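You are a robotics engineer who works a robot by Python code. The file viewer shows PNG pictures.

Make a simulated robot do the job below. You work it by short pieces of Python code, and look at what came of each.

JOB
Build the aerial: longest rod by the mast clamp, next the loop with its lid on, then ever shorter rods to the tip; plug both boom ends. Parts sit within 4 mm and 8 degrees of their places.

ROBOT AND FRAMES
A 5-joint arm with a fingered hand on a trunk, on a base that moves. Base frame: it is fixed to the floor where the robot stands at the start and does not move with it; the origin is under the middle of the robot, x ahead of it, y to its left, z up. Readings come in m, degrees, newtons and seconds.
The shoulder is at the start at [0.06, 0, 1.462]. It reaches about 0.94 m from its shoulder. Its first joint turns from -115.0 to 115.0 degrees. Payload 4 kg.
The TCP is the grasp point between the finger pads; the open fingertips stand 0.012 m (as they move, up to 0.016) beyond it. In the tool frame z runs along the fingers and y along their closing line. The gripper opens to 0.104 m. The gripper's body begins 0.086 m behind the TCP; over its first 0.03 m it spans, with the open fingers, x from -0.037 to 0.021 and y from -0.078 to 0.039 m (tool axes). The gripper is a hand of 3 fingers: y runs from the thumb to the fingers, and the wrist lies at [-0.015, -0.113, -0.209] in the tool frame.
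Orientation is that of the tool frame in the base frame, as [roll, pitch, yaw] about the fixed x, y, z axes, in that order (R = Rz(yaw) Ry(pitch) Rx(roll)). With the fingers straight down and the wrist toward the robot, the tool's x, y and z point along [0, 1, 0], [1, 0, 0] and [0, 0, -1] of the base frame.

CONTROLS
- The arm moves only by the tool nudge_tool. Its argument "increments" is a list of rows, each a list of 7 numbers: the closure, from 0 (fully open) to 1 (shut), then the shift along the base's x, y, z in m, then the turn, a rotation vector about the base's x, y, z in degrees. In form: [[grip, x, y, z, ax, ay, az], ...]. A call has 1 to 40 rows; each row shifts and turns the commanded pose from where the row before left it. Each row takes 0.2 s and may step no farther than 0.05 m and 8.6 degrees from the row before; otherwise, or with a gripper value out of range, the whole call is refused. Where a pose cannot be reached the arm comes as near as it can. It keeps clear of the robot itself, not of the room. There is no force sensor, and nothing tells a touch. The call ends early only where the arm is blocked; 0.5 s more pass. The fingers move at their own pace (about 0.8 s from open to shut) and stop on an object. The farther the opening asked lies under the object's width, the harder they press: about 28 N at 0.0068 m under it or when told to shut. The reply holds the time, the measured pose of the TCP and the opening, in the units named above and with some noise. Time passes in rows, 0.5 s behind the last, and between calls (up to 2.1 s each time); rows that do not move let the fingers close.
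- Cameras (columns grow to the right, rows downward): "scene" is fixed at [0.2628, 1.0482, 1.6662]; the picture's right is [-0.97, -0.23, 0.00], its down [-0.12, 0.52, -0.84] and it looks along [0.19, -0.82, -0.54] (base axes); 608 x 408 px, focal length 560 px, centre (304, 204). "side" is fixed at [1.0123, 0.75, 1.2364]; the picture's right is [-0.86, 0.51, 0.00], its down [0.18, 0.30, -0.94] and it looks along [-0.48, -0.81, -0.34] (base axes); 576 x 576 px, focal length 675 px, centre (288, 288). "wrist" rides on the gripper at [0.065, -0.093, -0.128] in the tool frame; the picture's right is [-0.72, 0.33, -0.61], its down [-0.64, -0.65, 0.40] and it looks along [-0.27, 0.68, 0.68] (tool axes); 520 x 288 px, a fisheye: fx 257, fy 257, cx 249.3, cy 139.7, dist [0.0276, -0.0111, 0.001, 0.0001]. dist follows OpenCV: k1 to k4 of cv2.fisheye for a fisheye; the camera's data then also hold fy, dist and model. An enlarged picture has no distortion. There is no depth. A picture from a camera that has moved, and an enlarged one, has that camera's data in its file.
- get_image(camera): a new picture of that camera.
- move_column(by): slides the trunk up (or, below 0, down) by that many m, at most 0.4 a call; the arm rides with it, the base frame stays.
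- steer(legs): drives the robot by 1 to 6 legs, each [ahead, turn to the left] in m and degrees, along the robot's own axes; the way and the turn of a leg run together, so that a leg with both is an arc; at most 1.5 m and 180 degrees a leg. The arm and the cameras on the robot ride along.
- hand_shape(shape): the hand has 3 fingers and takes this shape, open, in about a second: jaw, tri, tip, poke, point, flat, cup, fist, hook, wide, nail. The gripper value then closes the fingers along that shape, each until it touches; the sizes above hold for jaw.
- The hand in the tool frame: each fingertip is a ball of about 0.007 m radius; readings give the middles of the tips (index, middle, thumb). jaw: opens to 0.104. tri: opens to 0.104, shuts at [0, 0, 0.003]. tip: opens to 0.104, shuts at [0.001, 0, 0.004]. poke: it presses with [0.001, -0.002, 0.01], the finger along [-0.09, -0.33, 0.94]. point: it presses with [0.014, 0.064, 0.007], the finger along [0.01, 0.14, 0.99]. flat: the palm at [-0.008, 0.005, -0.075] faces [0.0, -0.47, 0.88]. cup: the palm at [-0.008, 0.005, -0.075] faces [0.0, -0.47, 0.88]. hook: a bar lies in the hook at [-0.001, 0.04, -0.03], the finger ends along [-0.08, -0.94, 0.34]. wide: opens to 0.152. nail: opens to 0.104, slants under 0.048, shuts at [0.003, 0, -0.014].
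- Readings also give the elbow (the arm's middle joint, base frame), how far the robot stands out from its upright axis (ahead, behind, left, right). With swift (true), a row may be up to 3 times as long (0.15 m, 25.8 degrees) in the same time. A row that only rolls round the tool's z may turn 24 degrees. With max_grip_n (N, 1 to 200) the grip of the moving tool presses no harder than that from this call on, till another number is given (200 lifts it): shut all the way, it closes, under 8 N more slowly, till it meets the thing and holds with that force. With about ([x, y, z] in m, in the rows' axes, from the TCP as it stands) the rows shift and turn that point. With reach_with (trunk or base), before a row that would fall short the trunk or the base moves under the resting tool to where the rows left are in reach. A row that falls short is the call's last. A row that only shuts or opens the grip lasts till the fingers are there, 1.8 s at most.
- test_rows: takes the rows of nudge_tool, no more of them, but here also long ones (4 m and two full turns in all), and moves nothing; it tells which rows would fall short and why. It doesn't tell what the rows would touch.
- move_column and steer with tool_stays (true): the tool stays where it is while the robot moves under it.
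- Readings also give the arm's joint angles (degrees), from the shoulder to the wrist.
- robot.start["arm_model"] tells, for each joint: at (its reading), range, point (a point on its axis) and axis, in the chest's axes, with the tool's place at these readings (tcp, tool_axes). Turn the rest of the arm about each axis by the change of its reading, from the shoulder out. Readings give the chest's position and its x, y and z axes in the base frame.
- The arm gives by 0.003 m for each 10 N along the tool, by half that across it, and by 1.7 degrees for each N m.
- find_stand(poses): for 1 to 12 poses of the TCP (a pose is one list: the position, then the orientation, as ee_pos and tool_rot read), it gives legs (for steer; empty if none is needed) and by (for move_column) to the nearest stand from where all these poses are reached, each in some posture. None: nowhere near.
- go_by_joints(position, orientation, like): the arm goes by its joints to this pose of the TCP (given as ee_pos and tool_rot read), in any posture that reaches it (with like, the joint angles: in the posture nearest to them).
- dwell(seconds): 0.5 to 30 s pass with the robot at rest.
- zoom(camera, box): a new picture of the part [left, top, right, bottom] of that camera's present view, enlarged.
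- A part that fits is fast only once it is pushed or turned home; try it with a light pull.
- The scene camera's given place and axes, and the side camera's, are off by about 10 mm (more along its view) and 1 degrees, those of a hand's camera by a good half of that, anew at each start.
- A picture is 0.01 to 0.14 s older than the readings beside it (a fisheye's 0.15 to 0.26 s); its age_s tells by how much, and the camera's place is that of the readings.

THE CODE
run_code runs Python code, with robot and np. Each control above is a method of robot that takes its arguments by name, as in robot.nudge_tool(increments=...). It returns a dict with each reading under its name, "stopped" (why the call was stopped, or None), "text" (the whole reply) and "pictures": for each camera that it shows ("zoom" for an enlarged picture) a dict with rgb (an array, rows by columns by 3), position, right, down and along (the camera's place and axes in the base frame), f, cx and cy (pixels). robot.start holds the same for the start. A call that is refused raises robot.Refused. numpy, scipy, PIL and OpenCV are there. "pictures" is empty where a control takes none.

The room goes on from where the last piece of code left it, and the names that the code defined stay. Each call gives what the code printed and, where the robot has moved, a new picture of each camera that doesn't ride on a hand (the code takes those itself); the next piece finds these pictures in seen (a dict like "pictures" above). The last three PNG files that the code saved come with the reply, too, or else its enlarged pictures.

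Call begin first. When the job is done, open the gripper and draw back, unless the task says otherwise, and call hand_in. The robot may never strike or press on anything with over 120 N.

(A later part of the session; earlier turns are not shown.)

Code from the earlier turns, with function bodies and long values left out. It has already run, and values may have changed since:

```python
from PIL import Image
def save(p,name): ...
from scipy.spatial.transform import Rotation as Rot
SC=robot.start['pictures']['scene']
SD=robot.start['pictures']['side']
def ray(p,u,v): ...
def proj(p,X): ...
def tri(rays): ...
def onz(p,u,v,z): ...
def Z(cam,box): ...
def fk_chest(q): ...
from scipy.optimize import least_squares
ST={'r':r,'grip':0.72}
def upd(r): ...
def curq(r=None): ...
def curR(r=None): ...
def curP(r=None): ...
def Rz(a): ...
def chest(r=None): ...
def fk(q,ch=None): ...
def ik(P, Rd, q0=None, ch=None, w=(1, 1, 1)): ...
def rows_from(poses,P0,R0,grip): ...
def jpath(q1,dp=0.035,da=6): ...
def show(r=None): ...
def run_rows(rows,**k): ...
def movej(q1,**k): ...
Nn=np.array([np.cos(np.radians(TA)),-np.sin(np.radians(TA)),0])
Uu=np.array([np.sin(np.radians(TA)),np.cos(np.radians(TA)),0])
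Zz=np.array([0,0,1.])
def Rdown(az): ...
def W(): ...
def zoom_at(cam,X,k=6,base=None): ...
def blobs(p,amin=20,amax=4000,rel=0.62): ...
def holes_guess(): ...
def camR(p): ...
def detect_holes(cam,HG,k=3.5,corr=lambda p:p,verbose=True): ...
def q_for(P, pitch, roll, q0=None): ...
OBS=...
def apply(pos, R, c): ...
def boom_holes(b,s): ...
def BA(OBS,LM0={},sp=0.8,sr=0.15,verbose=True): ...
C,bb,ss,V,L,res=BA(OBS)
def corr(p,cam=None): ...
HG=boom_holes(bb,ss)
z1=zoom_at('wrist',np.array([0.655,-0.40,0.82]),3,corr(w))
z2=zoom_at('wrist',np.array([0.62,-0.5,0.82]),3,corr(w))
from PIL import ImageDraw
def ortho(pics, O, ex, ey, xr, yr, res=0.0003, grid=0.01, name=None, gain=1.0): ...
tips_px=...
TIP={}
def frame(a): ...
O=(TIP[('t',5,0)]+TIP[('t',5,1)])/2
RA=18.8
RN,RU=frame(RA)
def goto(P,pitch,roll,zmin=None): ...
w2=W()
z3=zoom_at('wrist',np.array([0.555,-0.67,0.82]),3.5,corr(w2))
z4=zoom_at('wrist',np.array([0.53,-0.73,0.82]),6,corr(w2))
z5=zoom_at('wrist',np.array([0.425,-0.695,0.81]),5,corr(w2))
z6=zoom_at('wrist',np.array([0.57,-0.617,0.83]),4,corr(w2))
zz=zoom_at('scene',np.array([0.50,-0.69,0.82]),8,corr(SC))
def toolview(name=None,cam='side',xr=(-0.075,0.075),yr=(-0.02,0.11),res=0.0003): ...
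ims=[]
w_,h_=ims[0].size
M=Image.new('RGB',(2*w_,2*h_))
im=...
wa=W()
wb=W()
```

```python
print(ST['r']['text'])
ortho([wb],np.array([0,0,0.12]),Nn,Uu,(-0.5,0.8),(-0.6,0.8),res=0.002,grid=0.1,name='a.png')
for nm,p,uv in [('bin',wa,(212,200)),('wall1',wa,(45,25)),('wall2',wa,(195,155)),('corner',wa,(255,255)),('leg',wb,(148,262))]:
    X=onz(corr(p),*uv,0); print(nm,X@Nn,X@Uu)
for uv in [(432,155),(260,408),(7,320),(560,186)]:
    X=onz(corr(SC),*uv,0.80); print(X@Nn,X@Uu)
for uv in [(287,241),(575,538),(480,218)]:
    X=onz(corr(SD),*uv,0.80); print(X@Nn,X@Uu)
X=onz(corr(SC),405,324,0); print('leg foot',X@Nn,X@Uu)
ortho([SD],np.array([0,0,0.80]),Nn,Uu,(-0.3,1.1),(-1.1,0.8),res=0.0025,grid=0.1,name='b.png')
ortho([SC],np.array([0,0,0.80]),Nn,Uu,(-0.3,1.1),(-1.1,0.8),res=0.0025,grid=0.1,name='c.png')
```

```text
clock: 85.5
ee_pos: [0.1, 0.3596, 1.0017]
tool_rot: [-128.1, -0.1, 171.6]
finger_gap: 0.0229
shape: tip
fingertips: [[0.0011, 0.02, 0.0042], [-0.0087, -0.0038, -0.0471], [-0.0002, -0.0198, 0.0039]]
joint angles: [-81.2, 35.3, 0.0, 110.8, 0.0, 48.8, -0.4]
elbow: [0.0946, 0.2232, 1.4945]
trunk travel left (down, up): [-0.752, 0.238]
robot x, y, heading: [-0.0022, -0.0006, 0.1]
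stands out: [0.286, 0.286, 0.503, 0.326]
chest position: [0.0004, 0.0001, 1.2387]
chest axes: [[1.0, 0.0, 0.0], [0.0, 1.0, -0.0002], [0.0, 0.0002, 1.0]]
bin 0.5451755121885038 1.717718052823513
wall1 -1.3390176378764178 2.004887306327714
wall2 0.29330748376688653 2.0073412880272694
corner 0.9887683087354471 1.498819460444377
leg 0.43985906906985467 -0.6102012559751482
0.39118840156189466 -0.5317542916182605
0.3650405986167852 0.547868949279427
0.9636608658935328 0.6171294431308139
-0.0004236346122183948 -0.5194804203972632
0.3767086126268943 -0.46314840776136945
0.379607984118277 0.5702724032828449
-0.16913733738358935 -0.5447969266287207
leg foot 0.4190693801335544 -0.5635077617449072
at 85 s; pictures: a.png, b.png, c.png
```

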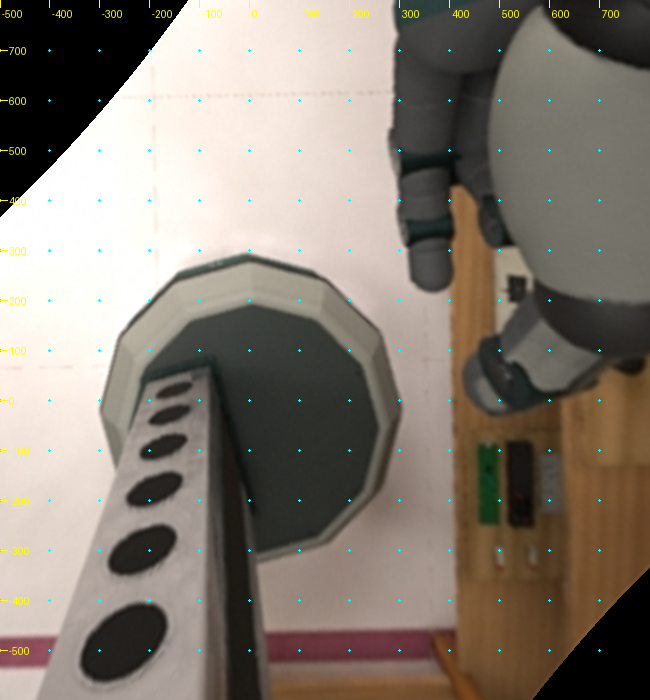

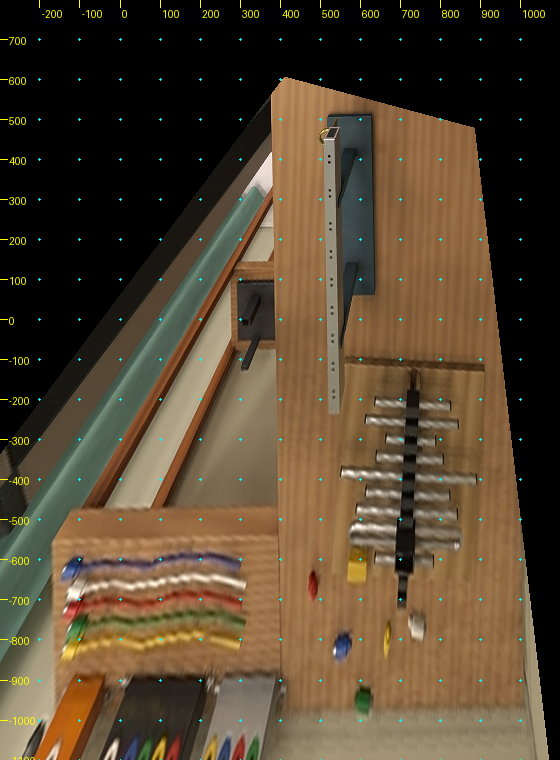

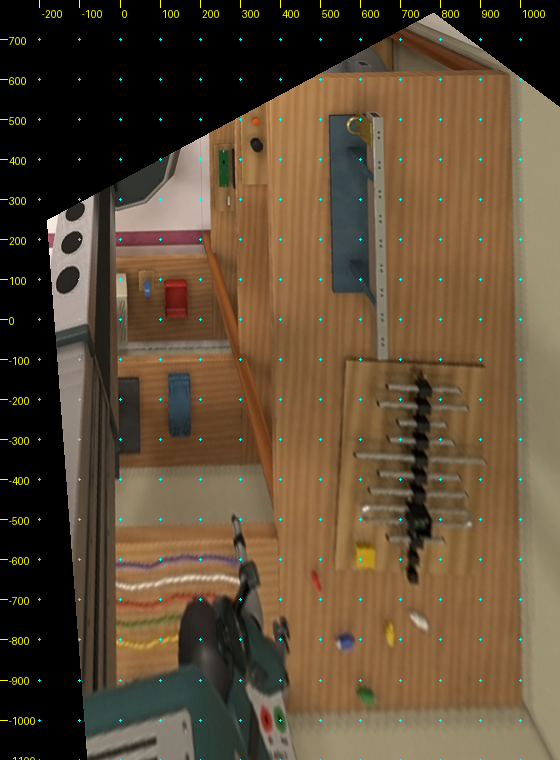

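```python
TA=14.43; Nn,Uu=frame(TA)
def T(X): X=np.asarray(X); return np.array([X[...,0]*Nn[0]+X[...,1]*Nn[1],X[...,0]*Uu[0]+X[...,1]*Uu[1],X[...,2]]).T
def Tinv(n,u,z=0): return Nn*n+Uu*u+Zz*z
def draw(p,segs=(),balls=(),pts=(),name=None,gain=1.4,scale=1):
    p=corr(p); im=Image.fromarray((255*(p['rgb']/255.)**(1/gain)).astype(np.uint8))
    if scale!=1: im=im.resize((int(im.size[0]*scale),int(im.size[1]*scale)),Image.BICUBIC)
    d=ImageDraw.Draw(im); pj=lambda X:(proj(p,X)+0.5)*scale-0.5
    for A,B in segs: d.line([*pj(A),*pj(B)],fill=(0,255,0))
    for X,rad in balls:
        v=X-p['position'];v/=np.linalg.norm(v);e1=np.cross(v,[0,0.1,1]);e1/=np.linalg.norm(e1);e2=np.cross(v,e1)
        t=np.linspace(0,2*np.pi,40); c=pj(X+rad*(np.cos(t)[:,None]*e1+np.sin(t)[:,None]*e2)); d.line([tuple(x) for x in c],fill=(255,0,255))
    for X in pts:
        u,v=pj(X); d.line([u-4,v,u+4,v],fill=(255,0,0)); d.line([u,v-4,u,v+4],fill=(255,0,0))
    if name: im.save(name)
    return im
def tips(r=None):
    r=r or ST['r']; return curP(r)+np.array(r['fingertips'])@curR(r).T
z=zoom_at('wrist',curP(),5); ft=tips()
draw(z,balls=[(ft[0],0.007),(ft[2],0.0075)],name='a.png',scale=1.6)
# shelf edge
a=Z('scene',[280,200,608,408])
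zs=Z('wrist',[130,170,290,288]); save(zs,'b.png')
for zz in (0.1,0.15,0.2,0.25):
    print(zz,T(onz(corr(a),222,248,zz)),T(onz(corr(a),128,405,zz)),T(onz(corr(wb),160,258,zz)),T(onz(corr(wb),240,200,zz)))
```

```text
0.1 [ 0.4058 -0.4748  0.1   ] [ 0.4246 -0.0326  0.1   ] [ 0.4102 -0.4535  0.1   ] [0.4358 0.0943 0.1   ]
0.15 [ 0.3928 -0.4251  0.15  ] [0.4109 0.0029 0.15  ] [ 0.3876 -0.4124  0.15  ] [0.4121 0.1092 0.15  ]
0.2 [ 0.3797 -0.3754  0.2   ] [0.3973 0.0384 0.2   ] [ 0.365  -0.3713  0.2   ] [0.3883 0.1242 0.2   ]
0.25 [ 0.3667 -0.3258  0.25  ] [0.3837 0.0739 0.25  ] [ 0.3425 -0.3303  0.25  ] [0.3645 0.1392 0.25  ]
at 85 s; pictures: a.png, b.png
```

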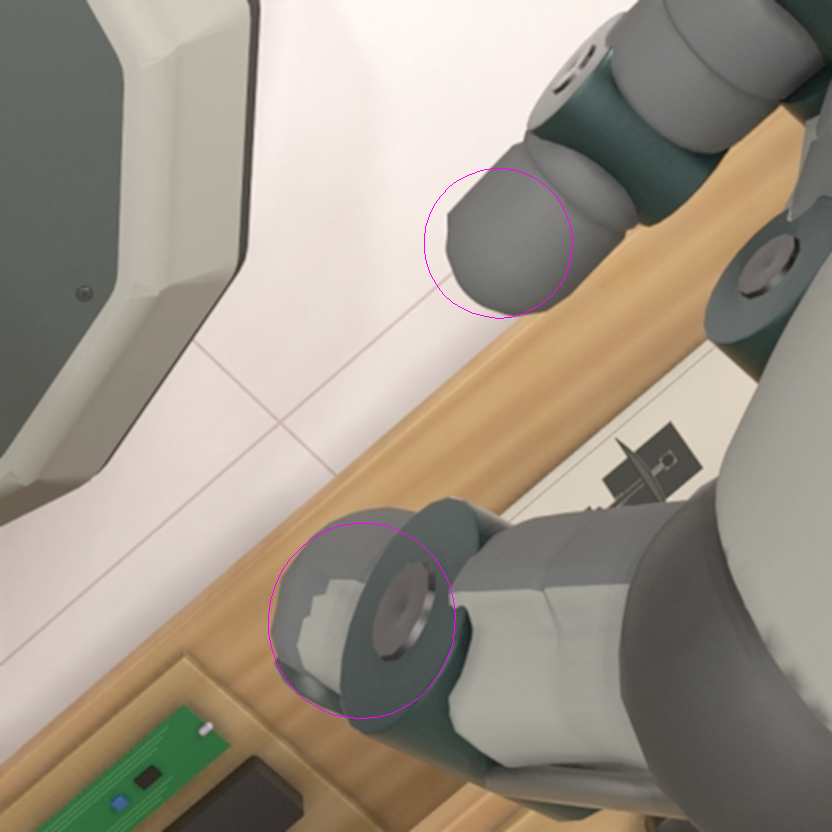

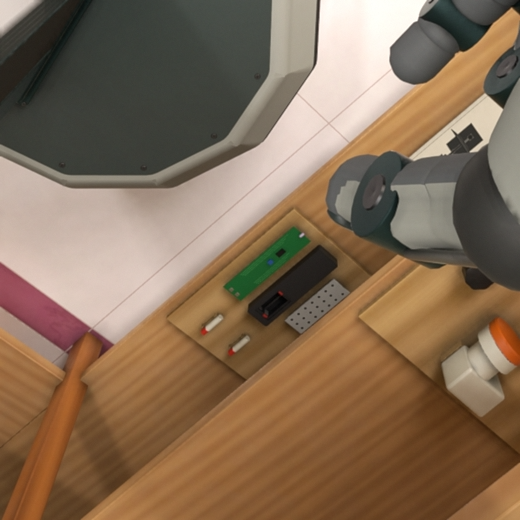

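```python
AROLL=np.array([0,0.6018,0.7986]); WR=np.array([-0.0151,-0.1133,-0.2092])
def Rg(A,phi,t=0):
    N,U=frame(A); y=-U; z=np.sin(np.radians(phi))*N-np.cos(np.radians(phi))*Zz
    R=np.stack([np.cross(y,z),y,z],1)
    return Rot.from_rotvec(N*np.radians(t)).as_matrix()@R
def shoulder_for(P,R,ns):
    w=P+R@WR; a=R@AROLL; a[2]=0; a/=np.linalg.norm(a)
    d=(w@Nn-ns)/(a@Nn); s=w-a*d; return T(s)[:2],d
def mkch(ns,us,hd,cz):
    Rc=Rz(hd); c=Tinv(ns,us,cz)-Rc@[0.06,0,0]; return c,Rc
SLOT=(HG[0::2]+HG[1::2])/2
print(T(SLOT))
CEN={k:(TIP[('t',k,0)]+TIP[('t',k,1)])/2 for k in tips_px}
for phi in (48,52,56):
  for k in (1,5,9):
    P=CEN[k]-RN*0.008+Zz*0.007; R=Rg(RA,phi); s,d=shoulder_for(P,R,0.14)
    q,e,eo=ik(P,R,q0=[48,70,50,0,50],ch=mkch(*s,-TA,1.12)); print(phi,k,s,round(d,3),q.round(1),round(e,4),eo.round(2))
for i in (0,8):
    P=SLOT[i]+Zz*0.015; R=Rg(TA,52); s,d=shoulder_for(P,R,0.025)
    q,e,eo=ik(P,R,q0=[-48,50,90,0,50],ch=mkch(*s,-TA-90,1.12)); print(i,s,round(d,3),q.round(1),round(e,4),eo.round(2))
```

```text
[[0.5837 0.5175 0.8907]
 [0.5837 0.4505 0.8907]
 [0.5837 0.3855 0.8907]
 [0.5837 0.3306 0.8907]
 [0.5837 0.2755 0.8907]
 [0.5837 0.2205 0.8907]
 [0.5837 0.1655 0.8907]
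 [0.5837 0.1105 0.8907]
 [0.5837 0.0554 0.8907]]
48 1 [0.14   0.4844] 0.658 [49.8 82.7 40.6 -1.  61.5] 0.0 [ 0. -0.  0.]
48 5 [0.14  0.303] 0.639 [49.8 77.7 51.3 -6.6 61.5] 0.0 [ 0. -0.  0.]
48 9 [0.14   0.0889] 0.617 [ 49.8  73.3  60.8 -11.7  61.5] 0.0 [ 0. -0.  0.]
52 1 [0.14   0.4467] 0.624 [ 48.1  76.2  56.7 -13.5  64.8] 0.0 [ 0. -0.  0.]
52 5 [0.14   0.2661] 0.605 [ 48.1  73.   64.  -17.5  64.8] 0.0 [ 0. -0.  0.]
52 9 [0.14  0.053] 0.584 [ 48.1  69.8  71.3 -21.6  64.8] 0.0 [ 0. -0.  0.]
56 1 [0.14   0.4161] 0.596 [ 46.6  73.2  66.  -22.7  67.9] 0.0 [ 0. -0.  0.]
56 5 [0.14   0.2362] 0.577 [ 46.6  70.7  72.  -26.2  67.9] 0.0 [ 0. -0.  0.]
56 9 [0.14   0.0239] 0.556 [ 46.6  68.1  78.3 -29.8  67.9] 0.0 [ 0. -0.  0.]
0 [0.025  0.9985] 0.532 [-46.3  53.9  90.8 -25.2  64.8] 0.0 [ 0. -0.  0.]
8 [0.025  0.5365] 0.532 [-46.3  53.9  90.8 -25.2  64.8] 0.0 [ 0. -0.  0.]
at 85 s; pictures: none, as the robot has not moved
```

```python
def base_T(r=None):
    r=r or ST['r']; c=T(np.array(r['chest position'])); return c[0],c[1],r['robot x, y, heading'][2]+TA
def shoulder_T(r=None):
    c,Rc=chest(r); return T(c+Rc@[0.06,0,0])
def wrap(a): return (a+180)%360-180
def steer(legs):
    r=upd(robot.steer(legs=[[float(a),float(b)] for a,b in legs]))
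    print('steer',np.round(legs,3).tolist(),'->',np.round(base_T(),4),r['stopped'],'t',r['clock']); return r
movej([-70,25,115,-15,30]); movej([0,25,115,-20,60]); show()
r=upd(robot.move_column(by=1.13-ST['r']['chest position'][2],tool_stays=True)); show()
print(base_T())
# go to centre (0.025,0.303)
n,u,h=base_T(); dn,du=0.025-n,0.303-u
hd=np.degrees(np.arctan2(-du,-dn))  # drive backwards
steer([[0,wrap(hd-h)]]); 
n,u,h=base_T(); steer([[-np.hypot(0.025-n,0.303-u),0]])
n,u,h=base_T(); steer([[0,wrap(0-h)]])
print(ST['r']['text'])
```

```text
t 93.8 stop None P [0.6979, 0.0407, 1.1609] rot [175.9, -48.5, 49.5] gap 0.0229 q [ -0.2  25.4 114.7 -20.1  59.9] base [-0.0022, -0.0006, 0.1] cz 1.2387
t 96.1 stop None P [0.6976, 0.0391, 1.1614] rot [175.7, -48.5, 49.6] gap 0.0229 q [ -0.1  14.4 109.6  -4.1  59.8] base [-0.0022, -0.0006, 0.1] cz 1.1307
(np.float64(0.000531232288383916), np.float64(0.0003432087641340003), 14.53)
steer [[0.0, -109.152]] -> [  0.0007   0.0003 -94.57  ] None t 101.1
steer [[-0.304, 0.0]] -> [  0.0233   0.3054 -94.57  ] None t 103.4
steer [[0.0, 94.57]] -> [ 0.0232  0.305  -0.57  ] None t 107.7
clock: 107.7
ee_pos: [0.7825, 0.1447, 1.1593]
tool_rot: [175.6, -48.5, 34.6]
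finger_gap: 0.0229
shape: tip
fingertips: [[0.0011, 0.02, 0.0042], [-0.0087, -0.0038, -0.0471], [-0.0002, -0.0198, 0.0039]]
joint angles: [-0.1, 14.6, 0.0, 109.6, 0.0, -4.2, 59.8]
elbow: [0.2731, 0.2382, 1.451]
trunk travel left (down, up): [-0.644, 0.346]
robot x, y, heading: [0.0949, 0.2876, -15.0]
stands out: [0.726, 0.286, 0.326, 0.326]
chest position: [0.0985, 0.2896, 1.1311]
chest axes: [[0.9654, -0.2609, 0.0], [0.2609, 0.9654, -0.0001], [0.0001, 0.0001, 1.0]]
at 108 s; pictures: scene, side
```

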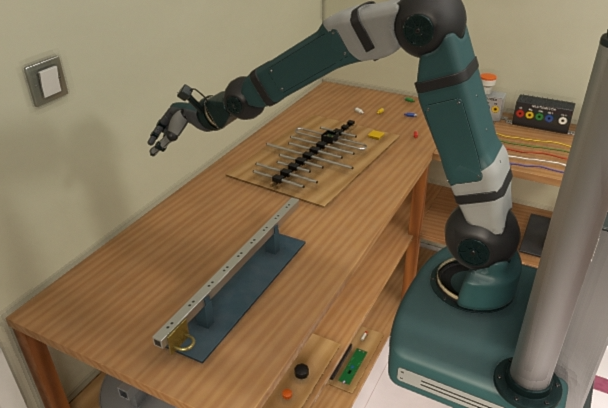

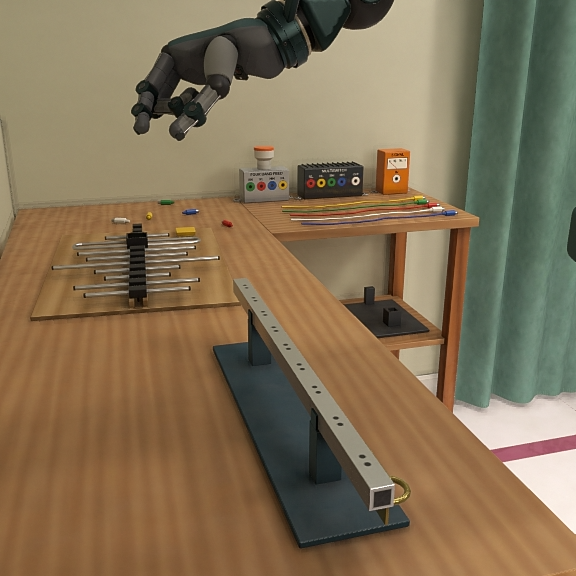

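```python
q,e,eo=ik(Tinv(0.57,0.0,0.98),Rg(TA,48),q0=[40,40,100,-20,60]); print(q,e,eo)
movej(q); show()
steer([[0.055,0]]); print(shoulder_T())
q,e,eo=ik(Tinv(0.57,0.03,0.97),Rg(TA,48),q0=[40,40,100,-20,60]); print(q,e,eo)
movej(q); upd(robot.dwell(seconds=0.5)); show()
ob=detect_holes('wrist',HG,corr=corr)
def hole_res(ob):
    out=[]
    for o in ob:
        pos,R=apply(o['pos'],o['R'],C[o['cam']]); d=R@np.r_[o['xy'],1]; X=pos+d*(HG[0,2]-pos[2])/d[2]
        out.append(T(X-HG[o['id'][1]])[:2]*1000)
    return np.array(out)
print(hole_res(ob)); OBS+=ob
save(W(),'a.png')
```

```text
[ 35.2885  27.9671 127.2498 -32.5494  66.6758] 6.777232964033777e-06 [ 2.7765 -3.3434  6.7758]
t 110.9 stop None P [0.5521, -0.1449, 0.9784] rot [-174.8, -50.4, -11.6] gap 0.0229 q [ 35.3  28.1 126.8 -32.2  66.4] base [0.0949, 0.2876, -15.1] cz 1.1311
steer [[0.055, 0.0]] -> [ 0.0809  0.3029 -0.57  ] None t 112.1
[0.1409 0.3023 1.1295]
[ 36.1644  23.5849 139.5442 -40.525   66.2031] 6.961130966366831e-06 [ 2.4732 -3.0726  6.1572]
t 113.6 stop None P [0.5573, -0.1149, 0.972] rot [-175.2, -50.6, -12.2] gap 0.0229 q [ 36.3  23.6 139.6 -40.7  66.3] base [0.1515, 0.2745, -15.0] cz 1.1304
wrist [16, 17]
[[ 0.8981 -2.0575]
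 [ 0.9541 -2.1434]]
at 114 s; pictures: scene, side, a.png
```

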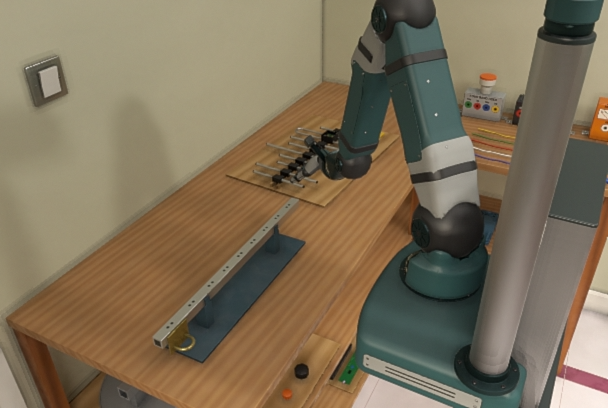

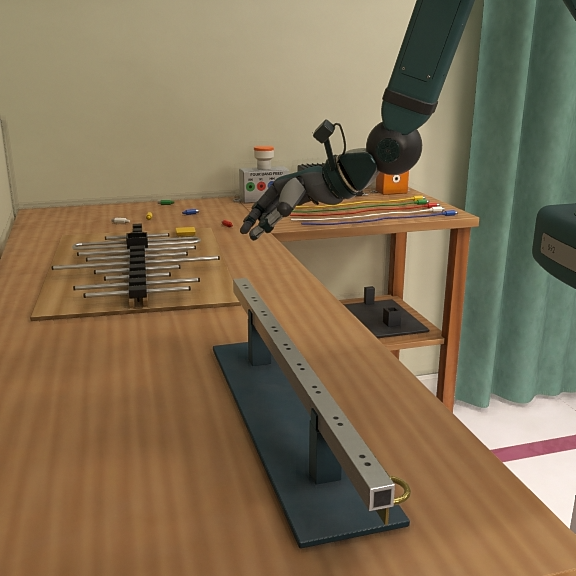

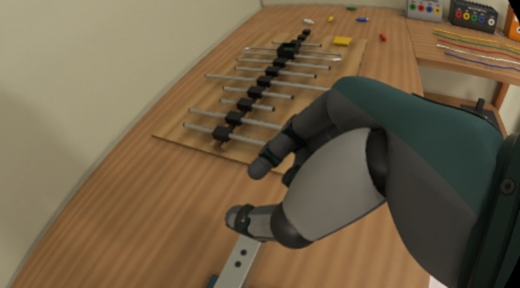

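```python
from scipy.ndimage import map_coordinates, gaussian_filter
def box_contour(cam,half,cen=(0,0,0),step=0.0012,margin=0.0022,inner=False):
    half=np.array(half);cen=np.array(cen,float);P=[];D=[];Nv=[]
    for ax in range(3):
        a,b=[i for i in range(3) if i!=ax]
        for sa in(-1,1):
            for sb in(-1,1):
                fa=sa*(cam[a]-cen[a])>half[a]; fb=sb*(cam[b]-cen[b])>half[b]
                if fa==fb: continue
                for t in np.arange(-half[ax]+margin,half[ax]-margin+1e-6,step):
                    p=np.zeros(3);p[ax]=t;p[a]=sa*(half[a]-0.00025);p[b]=sb*(half[b]-0.00025);d=np.zeros(3);d[ax]=1;n=np.zeros(3);n[a]=sa;n[b]=sb
                    P.append(p+cen);D.append(d);Nv.append(n)
    return P,D,Nv
def cyl_contour(cam,x0,x1,rad,y=0,z=0,step=0.003):
    v=np.array([0,cam[1]-y,cam[2]-z]);dist=np.linalg.norm(v);v/=dist;w=np.array([0,-v[2],v[1]]);c=rad/dist;s=np.sqrt(1-c*c);P=[];D=[];Nv=[]
    for sg in(-1,1):
        n=c*v+sg*s*w
        for t in np.arange(x0,x1,step): P.append(np.array([t,y,z])+rad*n);D.append(np.array([1.,0,0]));Nv.append(n)
    return P,D,Nv
def rod_model(L):
    def m(cam):
        P,D,Nv=box_contour(cam,(0.015,0.011,0.008)); K=[0]*len(P)
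        for x0,x1 in((-L/2+0.006,-0.024),(0.024,L/2-0.006)):
            a,b,c=cyl_contour(cam,x0,x1,0.004);P+=a;D+=b;Nv+=c;K+=[1]*len(a)
        return np.array(P),np.array(D),np.array(Nv),np.array(K)
    return m
def segdist(P,Q,A,B):
    # distance between segments P(one point)->Q(many) and A-B, sampled
    ts=np.linspace(0,1,9)[:,None]; S=A+(B-A)*ts
    d=Q-P;L=np.linalg.norm(d,axis=1);d=d/L[:,None]
    t=np.clip((S-P)@d.T,0,L); return np.linalg.norm(S[:,None,:]-(P+t[...,None]*d[None]),axis=2).min(0)
def hand_caps(r=None):
    r=r or ST['r']; g=r['finger_gap']/2; P,R=curP(r),curR(r); e=(g-0.01325)
    I=[(0.001,g+0.007,0.004),(0.003,0.0295+e*0.9,-0.0085),(0.006,0.036+e*0.6,-0.033),(0.012,0.03,-0.078)]
    Th=[(0,-g-0.0075,0.003),(0,-0.032-e*0.7,-0.016),(0,-0.0375-e*0.3,-0.05),(0,-0.03,-0.09)]
    Mi=[(-0.009,0.03,-0.033),(-0.009,0.003,-0.031),(-0.009,-0.004,-0.047)]
    w=lambda x:P+R@np.array(x)
    caps=[(w(I[i]),w(I[i+1]),0.0095) for i in range(3)]+[(w(Th[0]),w(Th[1]),0.010),(w(Th[1]),w(Th[2]),0.0125),(w(Th[2]),w(Th[3]),0.02)]+[(w(Mi[i]),w(Mi[i+1]),0.010) for i in range(2)]
    caps+=[(w((0,0.02,-0.085)),w((-0.01,-0.08,-0.16)),0.032)]
    return caps
def feat(p):
    if 'F' not in p:
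        im=p['rgb'].astype(np.float32); g=im.mean(2)
        F=np.stack([np.log(g+15),3.0*(im[...,0]-im[...,2])/(g+25)/2],0)
        p['F']=np.stack([gaussian_filter(f,1.0) for f in F])
    return p['F']
def fit(pics,model,P0,R0,sig=(5,5,0.3,0.2,0.2,5),ranges=(0.004,0.0025,0.0015,0.001,0.0007),caps=None,extra=None,verbose=True):
    pics=[corr(p) for p in pics]; x=np.zeros(6); sig=np.array(sig,float)
    pose=lambda x:(P0+R0@x[:3]/1000,R0@Rot.from_rotvec(x[3:],degrees=True).as_matrix())
    for rg in ranges:
        P,R=pose(x); M=[]
        for ip,p in enumerate(pics):
            F=feat(p); h,w_=F.shape[1:]; cam=R.T@(p['position']-P); Pl,D,Nv,K=model(cam); X=P+Pl@R.T
            ok=np.ones(len(X),bool)
            for A,B,rad in (caps or []): ok&=segdist(p['position'],X,A,B)>rad
            uv=proj(p,X); t=proj(p,X+D@R.T*0.001)-uv; t/=np.linalg.norm(t,axis=1)[:,None]; n=np.stack([-t[:,1],t[:,0]],1)
            n*=np.sign(((proj(p,X+Nv@R.T*0.001)-uv)*n).sum(1))[:,None]
            ppm=p['f']/((X-p['position'])@p['along'])
            for i in np.nonzero(ok)[0]:
                m=max(rg*ppm[i],2.5); s=np.arange(-m-1,m+1.01,0.5); xy=uv[i]+s[:,None]*n[i]
                if xy.min()<2 or xy[:,0].max()>w_-3 or xy[:,1].max()>h-3: continue
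                pr=np.stack([map_coordinates(f,[xy[:,1],xy[:,0]],order=1) for f in F]); gr=np.gradient(pr,axis=1)*2
                if K[i]==0: sc=np.maximum(gr[0],0)+np.maximum(gr[1],0)*0.7
                elif K[i]==1: sc=np.maximum(gr[1],0)+0.15*np.abs(gr[0])
                elif K[i]==2: sc=np.maximum(-gr[1],0)+0.3*np.maximum(-gr[0],0)
                else: sc=np.hypot(gr[0],gr[1])
                j=np.argmax(sc[2:-2])+2
                if sc[j]<0.03 or sc[j]<sc[j-1] or sc[j]<sc[j+1]: continue
                o=0.5*(sc[j-1]-sc[j+1])/(sc[j-1]-2*sc[j]+sc[j+1]-1e-9)
                M.append((ip,Pl[i],uv[i]+(s[j]+o*0.5)*n[i],n[i],ppm[i],K[i]))
        G=[]
        for ip,p in enumerate(pics):
            mm=[m for m in M if m[0]==ip]
            if mm: G.append((p,*[np.array([m[k] for m in mm]) for k in (1,2,3,4)]))
        def f(x,raw=False):
            P,R=pose(x); res=np.concatenate([((np.atleast_2d(proj(p,P+Pl@R.T))-uv)*n).sum(1)/ppm*1000 for p,Pl,uv,n,ppm in G])
            if raw: return res
            c=max(rg*250,0.2); return np.r_[np.sign(res)*np.sqrt(np.log1p((res/c)**2))*c/0.6,x/sig]
        x=least_squares(f,x).x
    res=f(x,True); P,R=pose(x)
    if verbose: print('fit dx',x.round(2),'n',len(res),'inl',(np.abs(res)<0.3).sum(),'med',np.median(np.abs(res)).round(3))
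    ST['M']=M
    return P,R
def box_segs(P,R,half,cen=(0,0,0)):
    c=[P+R@(np.array(cen)+np.array(half)*[i,j,k]) for i in(-1,1) for j in(-1,1) for k in(-1,1)]
    return [(c[a],c[b]) for a in range(8) for b in range(a+1,8) if bin(a^b).count('1')==1]
def overlay(p,model,P,R,name=None,scale=1,pts=(),balls=()):
    p=corr(p); im=draw(p,scale=scale,pts=pts,balls=balls); d=ImageDraw.Draw(im)
    Pl=model(R.T@(p['position']-P))[0]
    for u,v in (proj(p,P+Pl@R.T)+0.5)*scale-0.5: d.point([u,v],fill=(0,255,0)); d.point([u+1,v],fill=(0,255,0))
    if name: im.save(name)
    return im
def Rp(A): N,U=frame(A); return np.stack([N,U,Zz],1)
LEN={1:.18,2:.22,3:.12,4:.16,5:.32,6:.20,7:.24,9:.14}
def cpath(P1,R1,step=0.03,da=5):
    # straight line from the model pose at the present joints; returns model poses
    q=curq(); P0,R0,_=fk(q); dR=Rot.from_matrix(R1@R0.T).as_rotvec()
    n=int(max(1,np.ceil(np.linalg.norm(P1-P0)/step),np.ceil(np.degrees(np.linalg.norm(dR))/da))); ps=[(P0,R0)]
    for i in range(1,n+1):
        q,e,eo=ik(P0+(P1-P0)*i/n,Rot.from_rotvec(dR*i/n).as_matrix()@R0,q0=q); assert e<0.001,(q,e)
        ps.append(fk(q)[:2])
    return ps,eo
def movel(P1,R1,step=0.03,**k):
    ps,eo=cpath(P1,R1,step); r=run_rows(rows_from(ps[1:],*ps[0],ST['grip']),**k); return eo
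PHI=48
eo=movel(CEN[5]-RN*0.02+Zz*0.075,Rg(RA,PHI)); upd(robot.dwell(seconds=0.5)); show(); print(eo)
w=W(); z=zoom_at('wrist',CEN[5],3.5,corr(w))
P,R=fit([z],rod_model(.32),CEN[5],Rp(RA),caps=hand_caps())
overlay(z,rod_model(.32),P,R,'b.png',scale=1.5); save(w,'a.png')
```

```text
t 117.2 stop None P [0.5965, -0.4743, 0.8998] rot [179.8, -47.5, -19.0] gap 0.0229 q [49.8 68.3 60.  -5.8 61. ] base [0.1515, 0.2745, -15.0] cz 1.1304
[-0.1111  0.2358 -0.4088]
fit dx [ 0.7  -2.33 -0.01  0.    0.01  0.34] n 81 inl 79 med 0.078
at 117 s; pictures: scene, side, b.png, a.png
```

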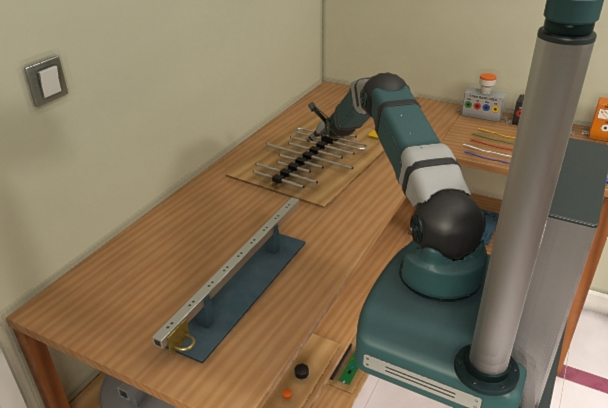

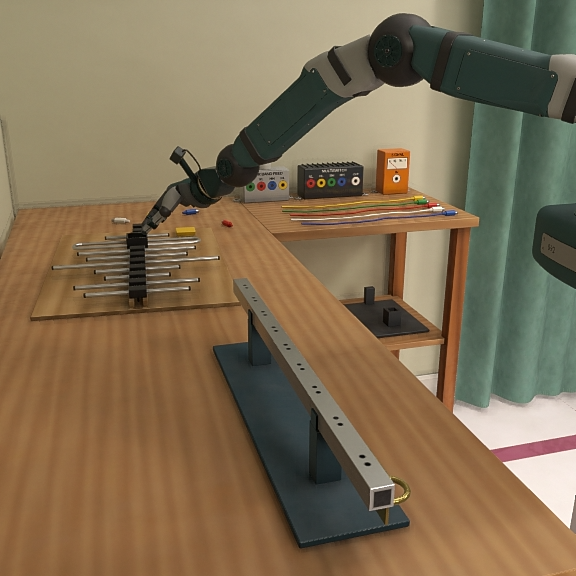

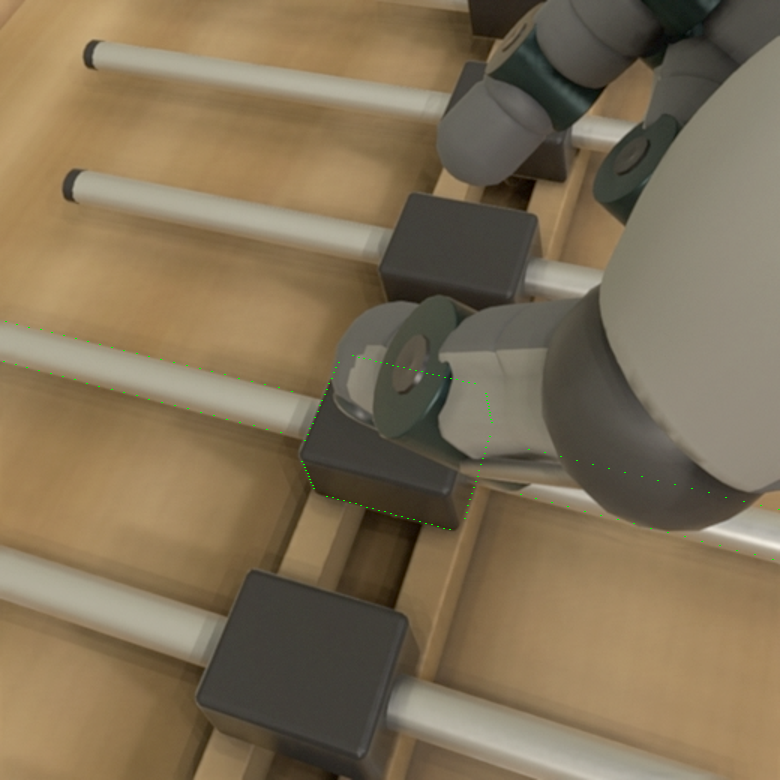

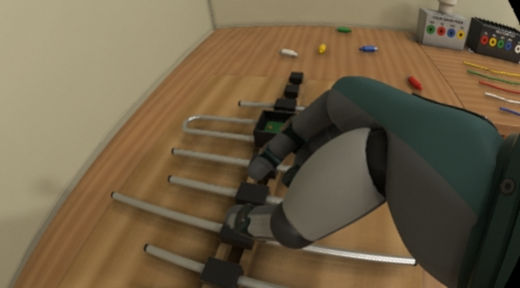

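```python
def multi(models):
    def m(cam):
        out=[[],[],[],[]]
        for mod,off in models:
            P,D,Nv,K=mod(cam-np.array(off)); 
            for o,v in zip(out,(P+np.array(off),D,Nv,K)): o.append(v)
        return [np.concatenate(o) for o in out]
    return m
rack=multi([(rod_model(LEN[k]),(0,(5-k)*0.042,0)) for k in (3,4,5,6,7)])
def wrist_set(Xs,k=3.5):
    w=W(); return [zoom_at('wrist',X,k,corr(w)) for X in Xs]
zs=wrist_set([CEN[5],CEN[7]+RN*0.03,CEN[5]+RN*0.1,CEN[4]-RN*0.06])
P,R=fit(zs,rack,CEN[5],Rp(RA),sig=(5,5,5,0.3,0.3,3),caps=hand_caps()); print(P)
def rel_move(dP,**k):
    P0,R0,_=fk(curq()); return movel(P0+np.array(dP),k.pop('R',R0),**k)
def pinch_pt(r=None): return curP(r)+curR(r)@np.array([0.0005,0,0.0035])
tgt=P-RN*0.006+Zz*(0.008+0.02)
rel_move(tgt-pinch_pt(),R=Rg(RA-0.3,PHI)); upd(robot.dwell(seconds=0.5)); show()
zs=wrist_set([CEN[5],CEN[7]+RN*0.03,CEN[5]+RN*0.1,CEN[4]-RN*0.06])
P,R=fit(zs,rack,P,R,sig=(5,5,5,0.3,0.3,3),caps=hand_caps()); print(P, 'pinch in part frame',R.T@(pinch_pt()-P)*1000)
overlay(zs[0],rack,P,R,'a.png',scale=1.3)
zd=zoom_at('side',CEN[5]+Zz*0.02,8,corr(SD))
ortho([zd],P+RU*0.019,-RN,Zz,(-0.04,0.06),(-0.02,0.06),res=0.00015,grid=0.005,name='b.png',gain=1.5)
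```

```text
fit dx [ 0.45 -1.75  0.75 -0.22  0.    0.14] n 994 inl 755 med 0.108
[ 0.6168 -0.4817  0.8271]
t 118.5 stop None P [0.6083, -0.4782, 0.8579] rot [179.7, -48.1, -18.7] gap 0.0229 q [49.1 75.7 52.8 -6.5 61.6] base [0.1515, 0.2745, -15.0] cz 1.1304
fit dx [-0.35 -0.81  0.2  -0.02  0.07 -0.05] n 830 inl 597 med 0.103
[ 0.6163 -0.4823  0.8273] pinch in part frame [-5.9572  1.2364 28.6424]
at 118 s; pictures: scene, side, a.png, b.png
```

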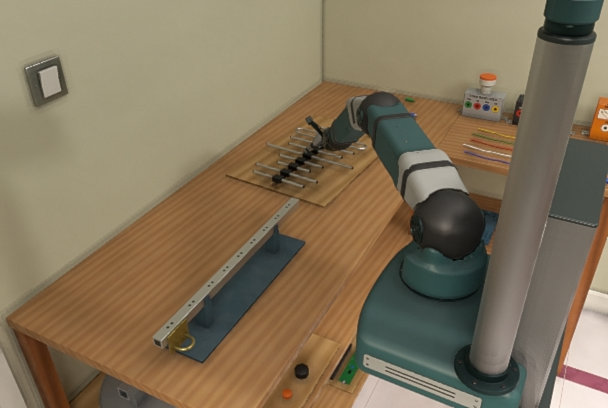

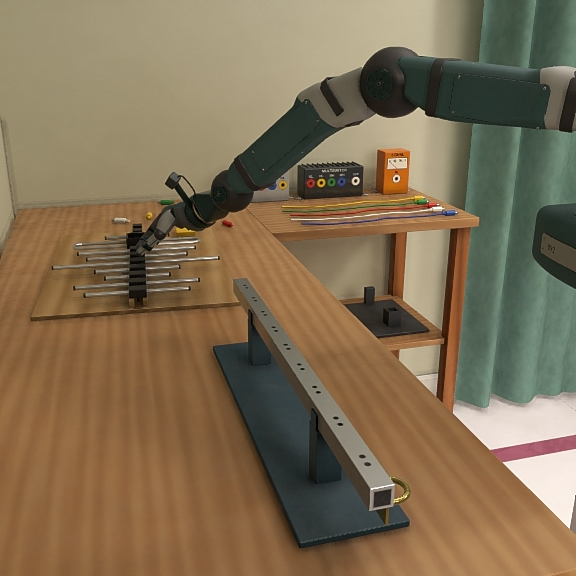

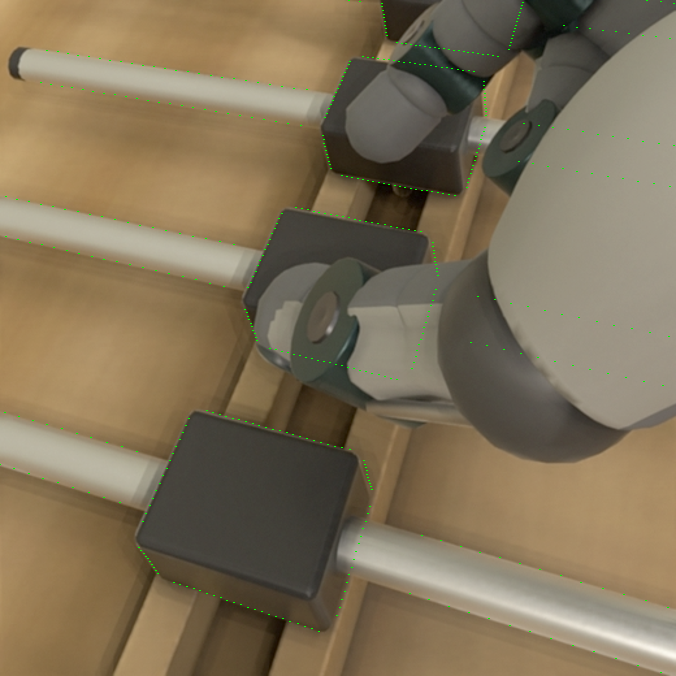

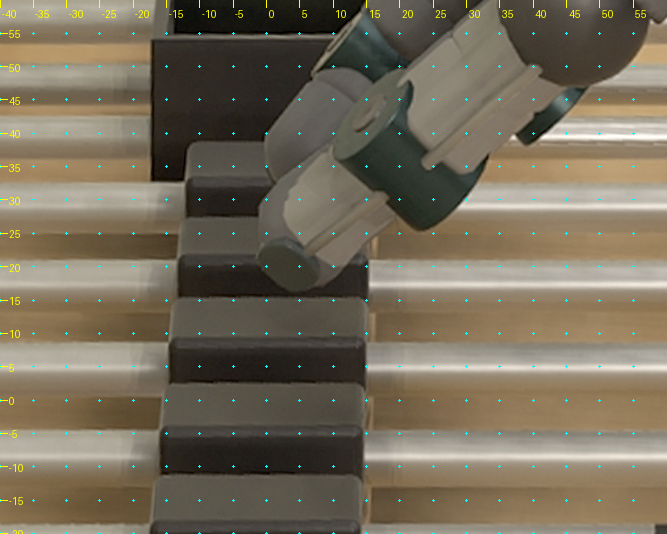

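```python
def ball_fit(p,X,rad,arc,rg=0.004):
    # fit the centre of a ball silhouette using the arc (image angles, deg; 0=right, 90=down)
    p=corr(p); F=feat(p); c=proj(p,X).copy(); ppm=p['f']/((X-p['position'])@p['along'])
    v=X-p['position'];v/=np.linalg.norm(v)
    for g in (rg,rg/2,0.001,0.0006):
        pts=[]
        for a in np.radians(np.linspace(*arc,30)):
            n=np.array([np.cos(a),np.sin(a)]); s=np.arange(rad*ppm-g*ppm,rad*ppm+g*ppm,0.5); xy=c+s[:,None]*n
            pr=np.stack([map_coordinates(f,[xy[:,1],xy[:,0]],order=1) for f in F]); gr=np.gradient(pr,axis=1); sc=np.hypot(*gr); pts.append(xy[np.argmax(sc)])
        pts=np.array(pts); c=least_squares(lambda c:np.linalg.norm(pts-c,axis=1)-rad*ppm,c,loss='cauchy',f_scale=1).x
    return c,np.median(np.abs(np.linalg.norm(pts-c,axis=1)-rad*ppm))/ppm*1000
def tips_nom(r=None):
    r=r or ST['r']; g=r['finger_gap']/2
    return np.array([[0.0007,g+0.007,0.004],[0,-g-0.0075,0.003]])
rackall=multi([(rod_model(LEN[k]),(0,(5-k)*0.042,0)) for k in range(1,8)]+[(rod_model(LEN[9]),(0,-0.196,0))])
RP=np.array([[0.08,0.1,0],[-0.08,0.1,0],[0.08,-0.1,0],[-0.08,-0.1,0],[0,0,0]])
def body_obs(cam,pics,P,R,r,pts=RP,sig=0.2):
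    p=corr(pics[0]); out=[]
    for x in pts:
        c=camR(p).T@(P+R@x-p['position']); out.append(dict(cam=cam,pos=np.array(pics[0]['position']),R=camR(pics[0]),id=('r',),L=x,xy=c[:2]/c[2],r=r,sig=sig))
    return out
RO=[]
RO+=body_obs('wrist',zs,P,R,ST['r'],RP*0.6); Pc,Rc_=P,R
for pics,tcp in (([z1,z2],[0.5753,-0.5363,0.9615]),):
    Pa,Ra=fit(pics,rackall,Pc,Rc_,sig=(5,5,5,0.5,0.5,3)); print(Pa); RO+=body_obs('wrist',pics,Pa,Ra,{'ee_pos':tcp})
for cam in ('side','scene'):
    pics=[zoom_at(cam,X,6,corr({'side':SD,'scene':SC}[cam])) for X in (CEN[2],CEN[5]+RN*0.08,CEN[5]-RN*0.08,CEN[7])]
    Pa,Ra=fit(pics,rackall,Pc,Rc_,sig=(5,5,5,0.5,0.5,3),caps=hand_caps()); print(cam,Pa); RO+=body_obs(cam,pics,Pa,Ra,None,sig=0.3)
    overlay(pics[0],rackall,Pa,Ra,cam+'.png',scale=1.3)
tw=curP()+tips_nom()@curR().T
zt=zoom_at('wrist',curP(),6); 
ci,ei=ball_fit(zt,tw[0],0.007,(40,170),0.002); ct,et=ball_fit(zt,tw[1],0.0075,(170,260),0.002); print(ci,ei,proj(corr(zt),tw[0]),ct,et,proj(corr(zt),tw[1]))
zsc=zoom_at('scene',curP(),10,corr(SC)); draw(zsc,balls=[(tw[0],0.007),(tw[1],0.0075)],name='c.png',scale=1.3)
```

```text
fit dx [ 0.91  0.29 -0.28  0.13 -0.42 -0.03] n 1530 inl 1004 med 0.178
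[ 0.6172 -0.4824  0.827 ]
fit dx [ 0.38 -3.86 -2.46  0.16 -0.15  0.09] n 2638 inl 2087 med 0.093
side [ 0.6154 -0.4861  0.8248]
fit dx [ 12.35 -20.43 -14.8   -0.51   0.64  -0.68] n 3534 inl 2168 med 0.2
scene [ 0.6214 -0.5057  0.8126]
[324.0189 142.0093] 0.029905735152305882 [319.1905 146.3857] [211.0399 419.3264] 0.15136313994664435 [224.5282 408.9652]
at 118 s; pictures: side.png, scene.png, c.png
```

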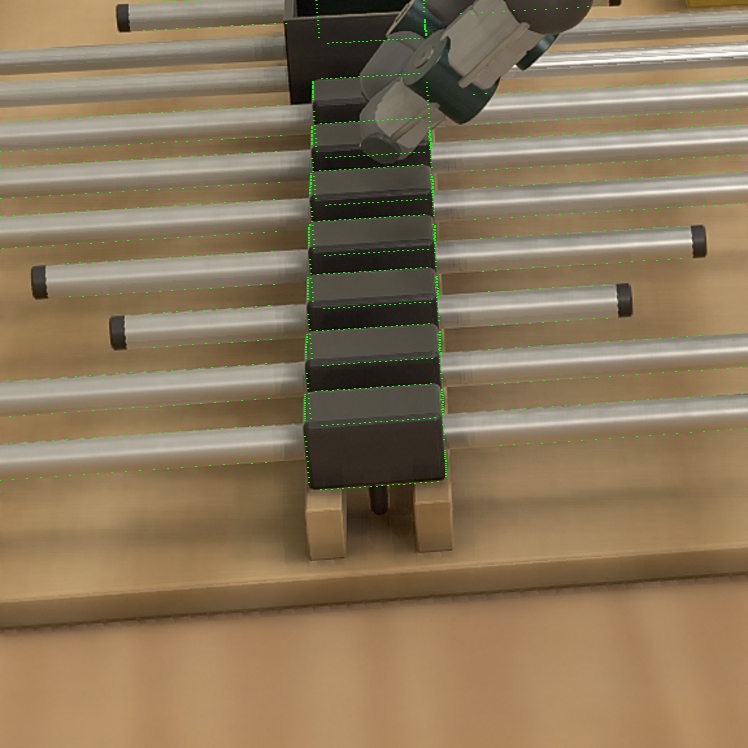

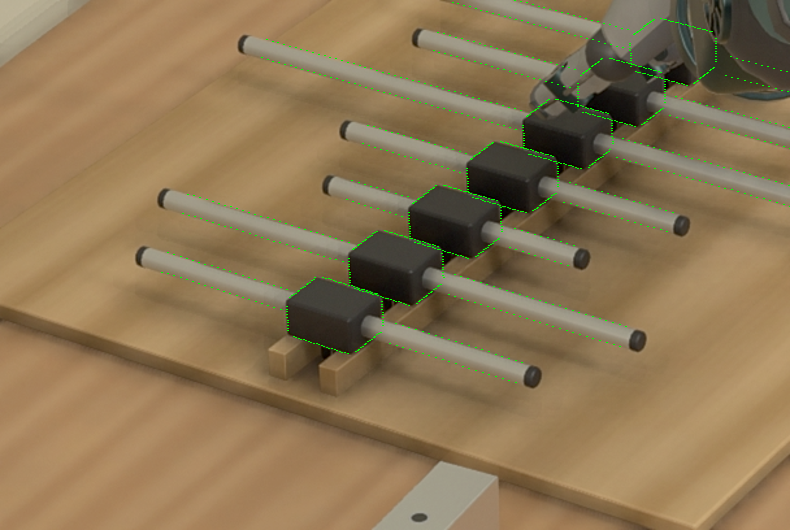

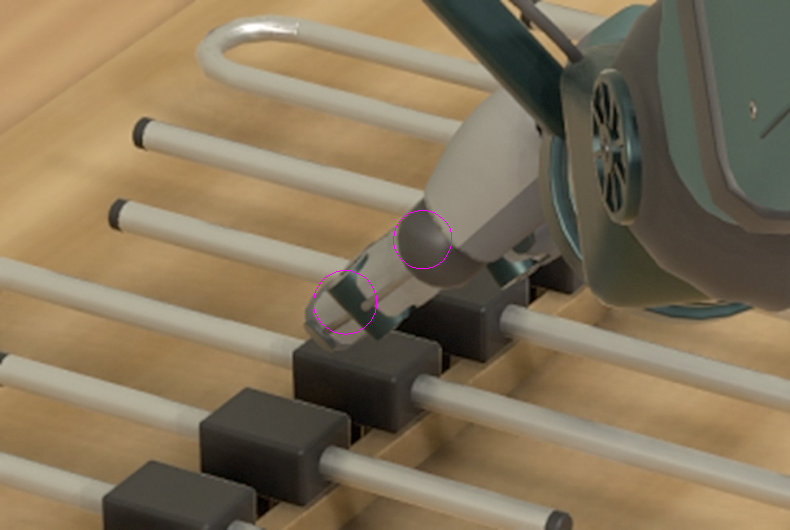

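```python
def pt_obs(cam,p,X,Ltool,r,sig):
    pc=corr(p); c=camR(pc).T@(X-pc['position'])
    return dict(cam=cam,pos=np.array(p['position']),R=camR(p),id=('t',),L=np.array(Ltool),xy=c[:2]/c[2],r=r,sig=sig)
def px_obs(cam,p,uv,Ltool,r,sig):
    return dict(cam=cam,pos=np.array(p['position']),R=camR(p),id=('t',),L=np.array(Ltool),xy=np.array([(uv[0]-p['cx'])/p['f'],(uv[1]-p['cy'])/p['f']]),r=r,sig=sig)
tn=tips_nom(); r=ST['r']
TO=[pt_obs('side',SD,Pc+RU*0.019-RN*0.0062+Zz*0.0245,tn[1],r,0.6),pt_obs('side',SD,Pc+RU*0.019-RN*0.0067+Zz*0.0363,tn[0],r,0.6),
    px_obs('scene',zsc,(335/1.3,316/1.3),tn[1],r,0.8),px_obs('wrist',zt,ci,tn[0],r,0.4),px_obs('wrist',zt,(219,410),tn[1],r,0.6)]
rt={'ee_pos':[0.4982,-0.2018,1.078],'tool_rot':[-180.0,-0.1,63.4]}; Rt=curR(rt)
TO+=[pt_obs('side',SD,curP(rt)+Rt@[0,0.0193,0.0063],[0.0007,0.0203,0.004],rt,0.6),pt_obs('side',SD,curP(rt)+Rt@[0,-0.0218,0.006],[0,-0.0208,0.003],rt,0.6)]
for o in RO:
    if o['cam']=='scene' and np.any(o['L']): o['sig']=2.5
    if o['cam']=='side' and np.any(o['L']): o['sig']=0.6
SN=np.array([0,67,132,187,242,297,352,407,462])/1000
def BA2(OB,sp=0.9,sr=0.1):
    views=[];vid=[]
    for o in OB:
        if o['cam']=='wrist' or o['id'][0]=='t':
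            k=tuple(np.round(o['r']['ee_pos'],4))
            if k not in views: views.append(k)
            vid.append(views.index(k))
        else: vid.append(-1)
    x0=np.r_[np.zeros(18),bb,CEN[5]*1000,RA,np.zeros(6*len(views))]
    def f(x,parts=False):
        Cc=dict(wrist=x[:6],scene=x[6:12],side=x[12:18]); V=x[26:].reshape(-1,6); Hh=boom_holes(x[18:22],np.r_[SN[1:]*1000,12]); Rr=Rp(x[25]); res=[];cache={}
        for o,v in zip(OB,vid):
            key=(o['cam'],v)
            if key not in cache:
                pos,R=o['pos'],o['R']; dR=Rot.from_rotvec(V[v,:3],degrees=True).as_matrix()
                if o['cam']=='wrist':
                    tcp=curP(o['r']); pos=tcp+dR@(pos-tcp)+V[v,3:]/1000; R=dR@R
                cache[key]=(*apply(pos,R,Cc[o['cam']]),dR)
            pos,R,dR=cache[key]
            if o['id'][0]=='h': X=Hh[o['id'][1]]
            elif o['id'][0]=='r': X=x[22:25]/1000+Rr@o['L']
            else: X=curP(o['r'])+V[v,3:]/1000+dR@curR(o['r'])@o['L']
            c=R.T@(X-pos); res.append((c[:2]/c[2]-o['xy'])*c[2]*1000/o.get('sig',0.2))
        if parts: return np.array(res)
        return np.r_[np.ravel(res),Cc['wrist']/[.6,.6,.6,5,5,6],Cc['scene']/[1,1,1,10,10,20],Cc['side']/[1,1,1,10,10,20],(V/[sr,sr,sr,sp,sp,sp]).ravel()]
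    s=least_squares(f,x0,loss='soft_l1',f_scale=3); x=s.x; res=f(x,True)
    print(x[:6],x[6:12],x[12:18],x[18:22],x[22:26],x[26:].reshape(-1,6),sep='\n')
    print('tips res',res[[o['id'][0]=='t' for o in OB]].round(1).tolist()); print('rack res',res[[o['id'][0]=='r' for o in OB]].round(1).tolist())
    return x
xb=BA2(OBS+RO+TO)
```

```text
[-0.3144  0.0726  0.6791 -3.8905 -1.6788  1.8727]
[-0.4931 -0.5178  0.542   3.2608  1.158   7.5172]
[ 0.2608 -0.0069 -0.1809  6.3309  4.9396  5.7899]
[693.5584 355.7816 892.4061  14.3877]
[ 616.5496 -481.256   827.6937   18.6469]
[[-0.0485 -0.0317  0.0212  0.9233 -1.2822  0.4682]
 [-0.     -0.0114 -0.0135  0.3489 -0.5257  0.2694]
 [ 0.0273 -0.008   0.0087 -0.2078 -0.0806  0.8083]
 [ 0.0141  0.0043 -0.0024 -0.185   0.2167 -0.3234]
 [-0.0097 -0.0161  0.0293  0.088  -0.0952  2.0267]
 [-0.0299  0.0272 -0.0563 -0.8511  0.0711 -0.0135]
 [ 0.0287 -0.0099 -0.0178  0.2844 -0.1156 -0.4458]
 [ 0.0159  0.0007  0.0029  0.0377  1.0576 -0.3201]
 [-0.0035 -0.0397 -0.0417  0.5367  0.0766 -0.8907]
 [ 0.0369  0.0724  0.0545 -0.3441  0.2197 -0.5738]
 [-0.0028 -0.0059 -0.001  -0.5555  0.3876 -0.5811]]
tips res [[-0.6, -2.1], [-2.1, -0.2], [2.9, -1.0], [-1.8, 1.4], [0.9, -0.6], [-0.2, 0.4], [-0.3, -0.8]]
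rack res [[-0.8, -0.5], [0.3, -0.2], [-0.1, -0.0], [0.1, 0.2], [0.0, -0.4], [0.3, 0.3], [-0.4, 0.1], [-0.7, 0.2], [0.5, -0.3], [0.2, -0.2], [-0.5, -0.0], [0.6, 0.2], [0.0, 0.0], [0.9, 0.3], [0.6, 0.2], [-0.7, -0.2], [0.6, 0.2], [-0.7, -0.1], [0.4, 0.3], [-0.7, 0.3]]
at 118 s; pictures: none, as the robot has not moved
```

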